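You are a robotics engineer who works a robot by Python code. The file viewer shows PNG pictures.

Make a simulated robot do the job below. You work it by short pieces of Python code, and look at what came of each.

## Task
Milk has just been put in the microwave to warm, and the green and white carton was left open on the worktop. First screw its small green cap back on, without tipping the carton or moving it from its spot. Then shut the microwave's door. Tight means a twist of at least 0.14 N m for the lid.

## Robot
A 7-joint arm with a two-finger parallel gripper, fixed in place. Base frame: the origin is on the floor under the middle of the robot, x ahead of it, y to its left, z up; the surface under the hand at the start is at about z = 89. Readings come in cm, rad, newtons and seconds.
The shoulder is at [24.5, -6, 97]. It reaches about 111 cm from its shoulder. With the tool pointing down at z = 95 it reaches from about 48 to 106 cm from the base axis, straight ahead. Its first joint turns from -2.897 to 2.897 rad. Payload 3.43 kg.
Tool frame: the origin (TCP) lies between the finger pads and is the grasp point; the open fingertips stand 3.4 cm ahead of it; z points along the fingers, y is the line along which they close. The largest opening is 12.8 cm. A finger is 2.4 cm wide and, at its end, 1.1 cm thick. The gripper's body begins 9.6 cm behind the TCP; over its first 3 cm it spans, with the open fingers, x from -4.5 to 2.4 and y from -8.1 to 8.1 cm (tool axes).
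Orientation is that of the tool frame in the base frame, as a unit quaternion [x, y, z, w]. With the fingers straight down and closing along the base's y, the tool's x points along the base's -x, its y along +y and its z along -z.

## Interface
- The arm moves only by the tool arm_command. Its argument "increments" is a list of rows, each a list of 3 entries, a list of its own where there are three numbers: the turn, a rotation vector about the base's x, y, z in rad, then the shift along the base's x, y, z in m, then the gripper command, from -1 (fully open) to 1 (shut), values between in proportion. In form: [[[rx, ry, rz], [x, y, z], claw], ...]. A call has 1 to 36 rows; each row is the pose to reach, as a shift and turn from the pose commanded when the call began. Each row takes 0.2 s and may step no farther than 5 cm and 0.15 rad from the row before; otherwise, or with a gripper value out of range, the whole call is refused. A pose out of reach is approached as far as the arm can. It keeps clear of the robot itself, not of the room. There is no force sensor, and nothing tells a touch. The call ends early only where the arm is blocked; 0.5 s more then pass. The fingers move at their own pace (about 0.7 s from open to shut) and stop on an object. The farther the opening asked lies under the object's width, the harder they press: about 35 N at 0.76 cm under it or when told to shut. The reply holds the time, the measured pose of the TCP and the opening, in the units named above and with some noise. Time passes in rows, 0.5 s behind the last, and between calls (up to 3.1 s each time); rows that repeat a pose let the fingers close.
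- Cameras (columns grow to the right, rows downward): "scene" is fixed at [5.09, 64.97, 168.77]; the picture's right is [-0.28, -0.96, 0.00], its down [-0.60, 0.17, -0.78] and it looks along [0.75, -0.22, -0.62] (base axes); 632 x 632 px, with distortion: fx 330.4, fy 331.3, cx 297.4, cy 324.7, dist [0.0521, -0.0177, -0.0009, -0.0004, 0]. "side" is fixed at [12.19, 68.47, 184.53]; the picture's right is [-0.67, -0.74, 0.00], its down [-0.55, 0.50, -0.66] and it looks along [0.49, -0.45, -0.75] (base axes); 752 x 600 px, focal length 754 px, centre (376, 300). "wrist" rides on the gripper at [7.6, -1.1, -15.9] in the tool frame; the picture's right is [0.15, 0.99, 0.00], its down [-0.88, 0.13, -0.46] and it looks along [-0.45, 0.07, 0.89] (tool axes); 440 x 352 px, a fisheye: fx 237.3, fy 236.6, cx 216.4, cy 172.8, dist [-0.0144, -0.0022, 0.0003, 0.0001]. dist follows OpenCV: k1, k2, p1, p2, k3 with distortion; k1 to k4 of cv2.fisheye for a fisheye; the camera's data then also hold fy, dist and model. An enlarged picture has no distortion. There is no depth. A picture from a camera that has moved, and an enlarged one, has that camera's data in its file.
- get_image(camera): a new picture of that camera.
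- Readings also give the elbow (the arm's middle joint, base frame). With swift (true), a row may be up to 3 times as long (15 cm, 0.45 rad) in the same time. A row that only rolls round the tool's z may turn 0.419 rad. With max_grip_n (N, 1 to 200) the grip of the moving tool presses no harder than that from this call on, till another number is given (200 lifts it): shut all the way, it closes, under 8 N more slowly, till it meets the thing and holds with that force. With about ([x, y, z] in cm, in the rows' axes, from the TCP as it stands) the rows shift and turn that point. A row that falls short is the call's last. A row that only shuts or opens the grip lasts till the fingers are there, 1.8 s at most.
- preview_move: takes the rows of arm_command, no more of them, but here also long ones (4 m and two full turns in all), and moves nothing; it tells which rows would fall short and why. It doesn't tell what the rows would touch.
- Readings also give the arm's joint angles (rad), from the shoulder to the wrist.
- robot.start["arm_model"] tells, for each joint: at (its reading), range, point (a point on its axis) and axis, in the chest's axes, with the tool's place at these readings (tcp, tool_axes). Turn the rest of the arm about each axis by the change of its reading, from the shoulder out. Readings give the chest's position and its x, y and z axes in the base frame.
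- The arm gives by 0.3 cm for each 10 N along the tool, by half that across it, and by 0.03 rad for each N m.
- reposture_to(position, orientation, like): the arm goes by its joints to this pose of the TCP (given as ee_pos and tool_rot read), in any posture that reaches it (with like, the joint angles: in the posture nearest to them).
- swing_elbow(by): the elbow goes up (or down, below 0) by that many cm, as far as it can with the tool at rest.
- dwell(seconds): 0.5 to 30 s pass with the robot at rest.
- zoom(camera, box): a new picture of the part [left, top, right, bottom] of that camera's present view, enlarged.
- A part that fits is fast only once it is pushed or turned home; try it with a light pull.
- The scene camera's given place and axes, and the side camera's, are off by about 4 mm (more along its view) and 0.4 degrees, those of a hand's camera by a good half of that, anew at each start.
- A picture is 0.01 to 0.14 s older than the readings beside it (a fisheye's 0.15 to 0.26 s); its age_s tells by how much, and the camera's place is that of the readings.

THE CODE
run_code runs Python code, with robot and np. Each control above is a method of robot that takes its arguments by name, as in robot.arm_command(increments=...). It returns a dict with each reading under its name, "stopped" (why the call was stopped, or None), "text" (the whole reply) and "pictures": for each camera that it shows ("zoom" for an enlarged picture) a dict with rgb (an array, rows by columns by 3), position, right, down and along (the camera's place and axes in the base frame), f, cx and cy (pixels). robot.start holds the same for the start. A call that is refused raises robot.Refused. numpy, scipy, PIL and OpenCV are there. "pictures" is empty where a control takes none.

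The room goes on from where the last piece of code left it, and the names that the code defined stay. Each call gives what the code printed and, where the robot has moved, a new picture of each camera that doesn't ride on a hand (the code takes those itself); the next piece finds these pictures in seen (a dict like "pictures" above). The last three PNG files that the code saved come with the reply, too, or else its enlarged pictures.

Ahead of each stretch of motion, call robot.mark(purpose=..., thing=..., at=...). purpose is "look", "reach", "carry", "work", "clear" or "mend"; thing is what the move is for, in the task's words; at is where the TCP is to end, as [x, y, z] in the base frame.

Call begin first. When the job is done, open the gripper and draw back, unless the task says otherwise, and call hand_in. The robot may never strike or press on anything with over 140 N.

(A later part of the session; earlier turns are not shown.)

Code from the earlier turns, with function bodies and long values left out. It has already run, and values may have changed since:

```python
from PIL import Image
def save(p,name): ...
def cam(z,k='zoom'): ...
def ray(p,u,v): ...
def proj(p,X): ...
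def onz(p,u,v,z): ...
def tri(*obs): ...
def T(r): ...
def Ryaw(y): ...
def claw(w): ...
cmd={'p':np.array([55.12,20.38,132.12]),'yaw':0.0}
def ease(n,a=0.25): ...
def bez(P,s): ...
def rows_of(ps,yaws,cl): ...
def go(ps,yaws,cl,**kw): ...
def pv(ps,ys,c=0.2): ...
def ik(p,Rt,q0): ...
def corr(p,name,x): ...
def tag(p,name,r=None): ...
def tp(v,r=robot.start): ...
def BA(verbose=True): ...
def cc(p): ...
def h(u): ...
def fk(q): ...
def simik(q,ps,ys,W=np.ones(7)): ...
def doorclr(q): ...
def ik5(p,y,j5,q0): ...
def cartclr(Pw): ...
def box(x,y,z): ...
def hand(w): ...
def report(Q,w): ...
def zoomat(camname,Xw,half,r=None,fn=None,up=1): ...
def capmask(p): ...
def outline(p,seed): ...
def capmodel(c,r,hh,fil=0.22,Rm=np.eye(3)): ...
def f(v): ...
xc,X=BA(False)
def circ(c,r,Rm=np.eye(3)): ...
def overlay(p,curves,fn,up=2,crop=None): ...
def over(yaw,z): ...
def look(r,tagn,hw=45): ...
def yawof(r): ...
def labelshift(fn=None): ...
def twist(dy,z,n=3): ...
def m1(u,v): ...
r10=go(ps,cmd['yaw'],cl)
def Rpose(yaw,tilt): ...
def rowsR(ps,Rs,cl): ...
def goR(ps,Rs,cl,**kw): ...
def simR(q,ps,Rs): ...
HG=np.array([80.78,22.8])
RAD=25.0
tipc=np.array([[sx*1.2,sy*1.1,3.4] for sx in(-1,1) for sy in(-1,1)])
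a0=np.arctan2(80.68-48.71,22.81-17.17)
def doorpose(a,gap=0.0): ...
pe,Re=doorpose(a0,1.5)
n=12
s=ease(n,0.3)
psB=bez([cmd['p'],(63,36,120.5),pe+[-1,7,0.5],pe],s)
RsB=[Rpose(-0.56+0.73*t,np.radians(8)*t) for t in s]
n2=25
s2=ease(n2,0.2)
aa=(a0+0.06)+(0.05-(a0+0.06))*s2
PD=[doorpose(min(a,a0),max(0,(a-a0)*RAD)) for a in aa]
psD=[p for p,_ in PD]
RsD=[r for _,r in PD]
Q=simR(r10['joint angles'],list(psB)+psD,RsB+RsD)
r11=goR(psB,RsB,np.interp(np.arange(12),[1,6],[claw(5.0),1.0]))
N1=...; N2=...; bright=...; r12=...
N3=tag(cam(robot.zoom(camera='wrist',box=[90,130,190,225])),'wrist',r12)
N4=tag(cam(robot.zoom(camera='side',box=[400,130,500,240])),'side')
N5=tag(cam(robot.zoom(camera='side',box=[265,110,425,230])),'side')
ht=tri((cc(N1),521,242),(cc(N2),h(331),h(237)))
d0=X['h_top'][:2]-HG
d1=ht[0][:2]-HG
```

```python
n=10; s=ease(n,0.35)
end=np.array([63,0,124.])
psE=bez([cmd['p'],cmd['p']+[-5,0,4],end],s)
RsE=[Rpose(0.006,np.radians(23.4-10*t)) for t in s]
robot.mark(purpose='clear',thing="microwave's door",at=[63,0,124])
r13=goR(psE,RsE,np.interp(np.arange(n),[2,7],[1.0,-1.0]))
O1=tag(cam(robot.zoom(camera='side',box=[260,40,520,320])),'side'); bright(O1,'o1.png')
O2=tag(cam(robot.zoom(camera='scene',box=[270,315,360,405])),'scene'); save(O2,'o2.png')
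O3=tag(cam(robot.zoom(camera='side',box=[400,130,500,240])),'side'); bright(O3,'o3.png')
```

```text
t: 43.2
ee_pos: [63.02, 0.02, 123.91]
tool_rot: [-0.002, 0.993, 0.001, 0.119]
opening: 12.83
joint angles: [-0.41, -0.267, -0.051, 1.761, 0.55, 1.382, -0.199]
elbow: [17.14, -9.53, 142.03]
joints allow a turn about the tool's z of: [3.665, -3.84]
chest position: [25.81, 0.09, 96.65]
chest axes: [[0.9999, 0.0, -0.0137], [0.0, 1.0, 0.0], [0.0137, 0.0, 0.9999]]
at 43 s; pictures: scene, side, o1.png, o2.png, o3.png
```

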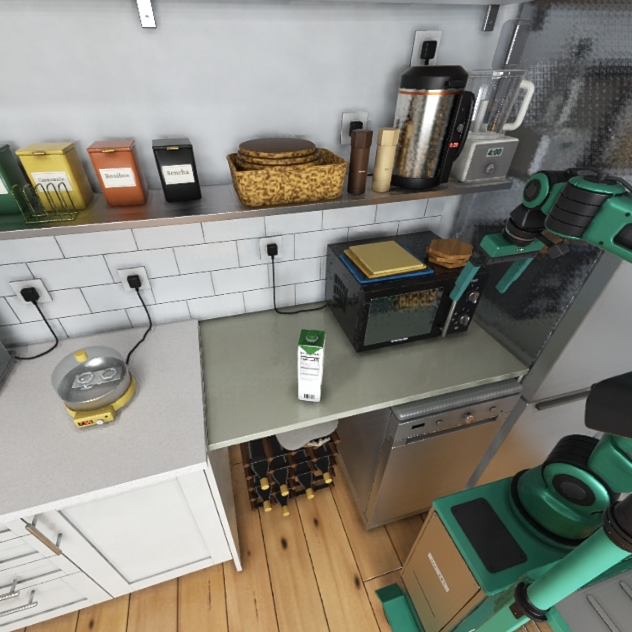

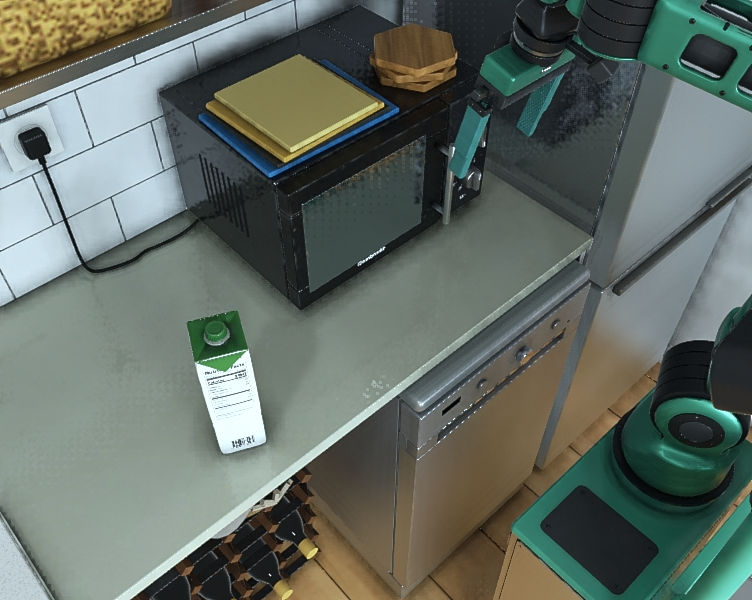

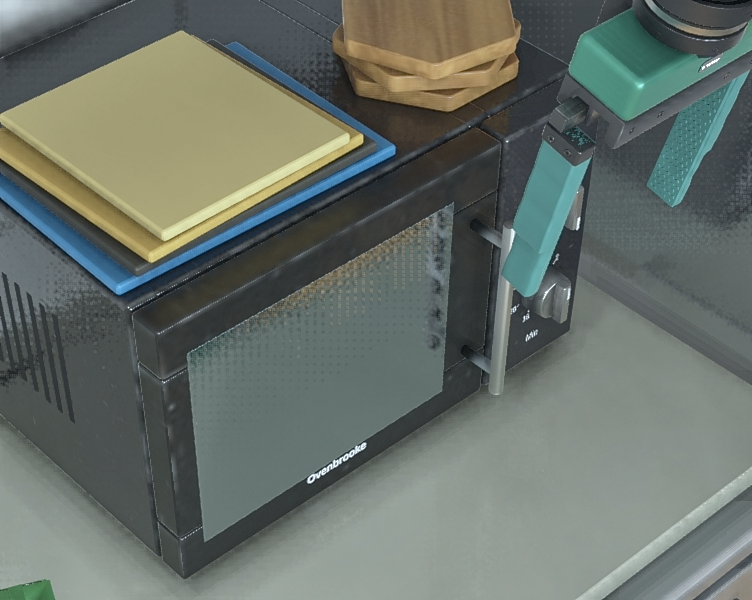

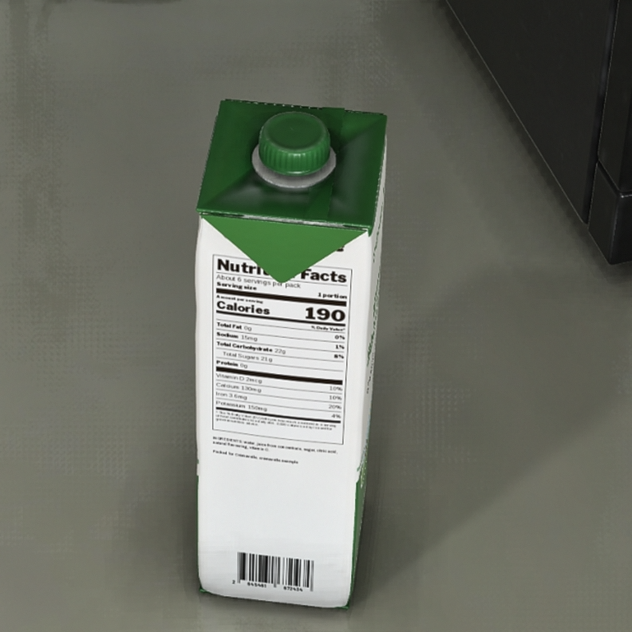

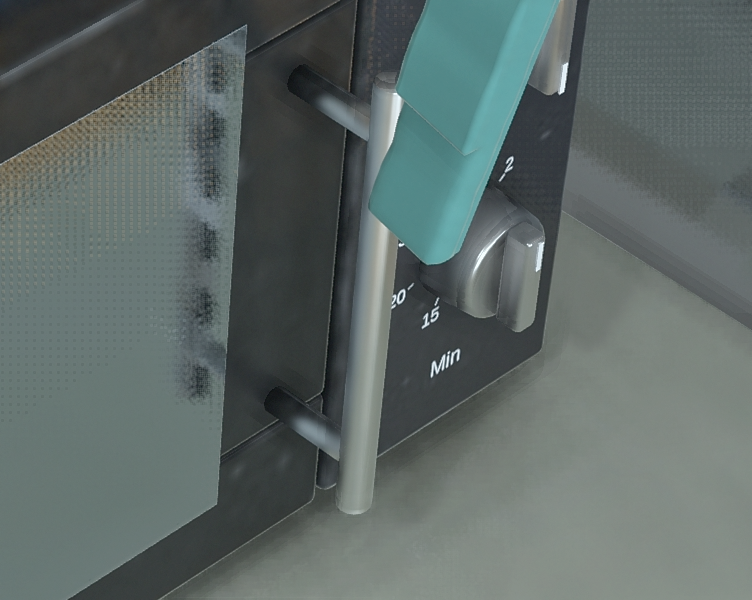

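Request:
hand_in()

```text
Handed in.
```

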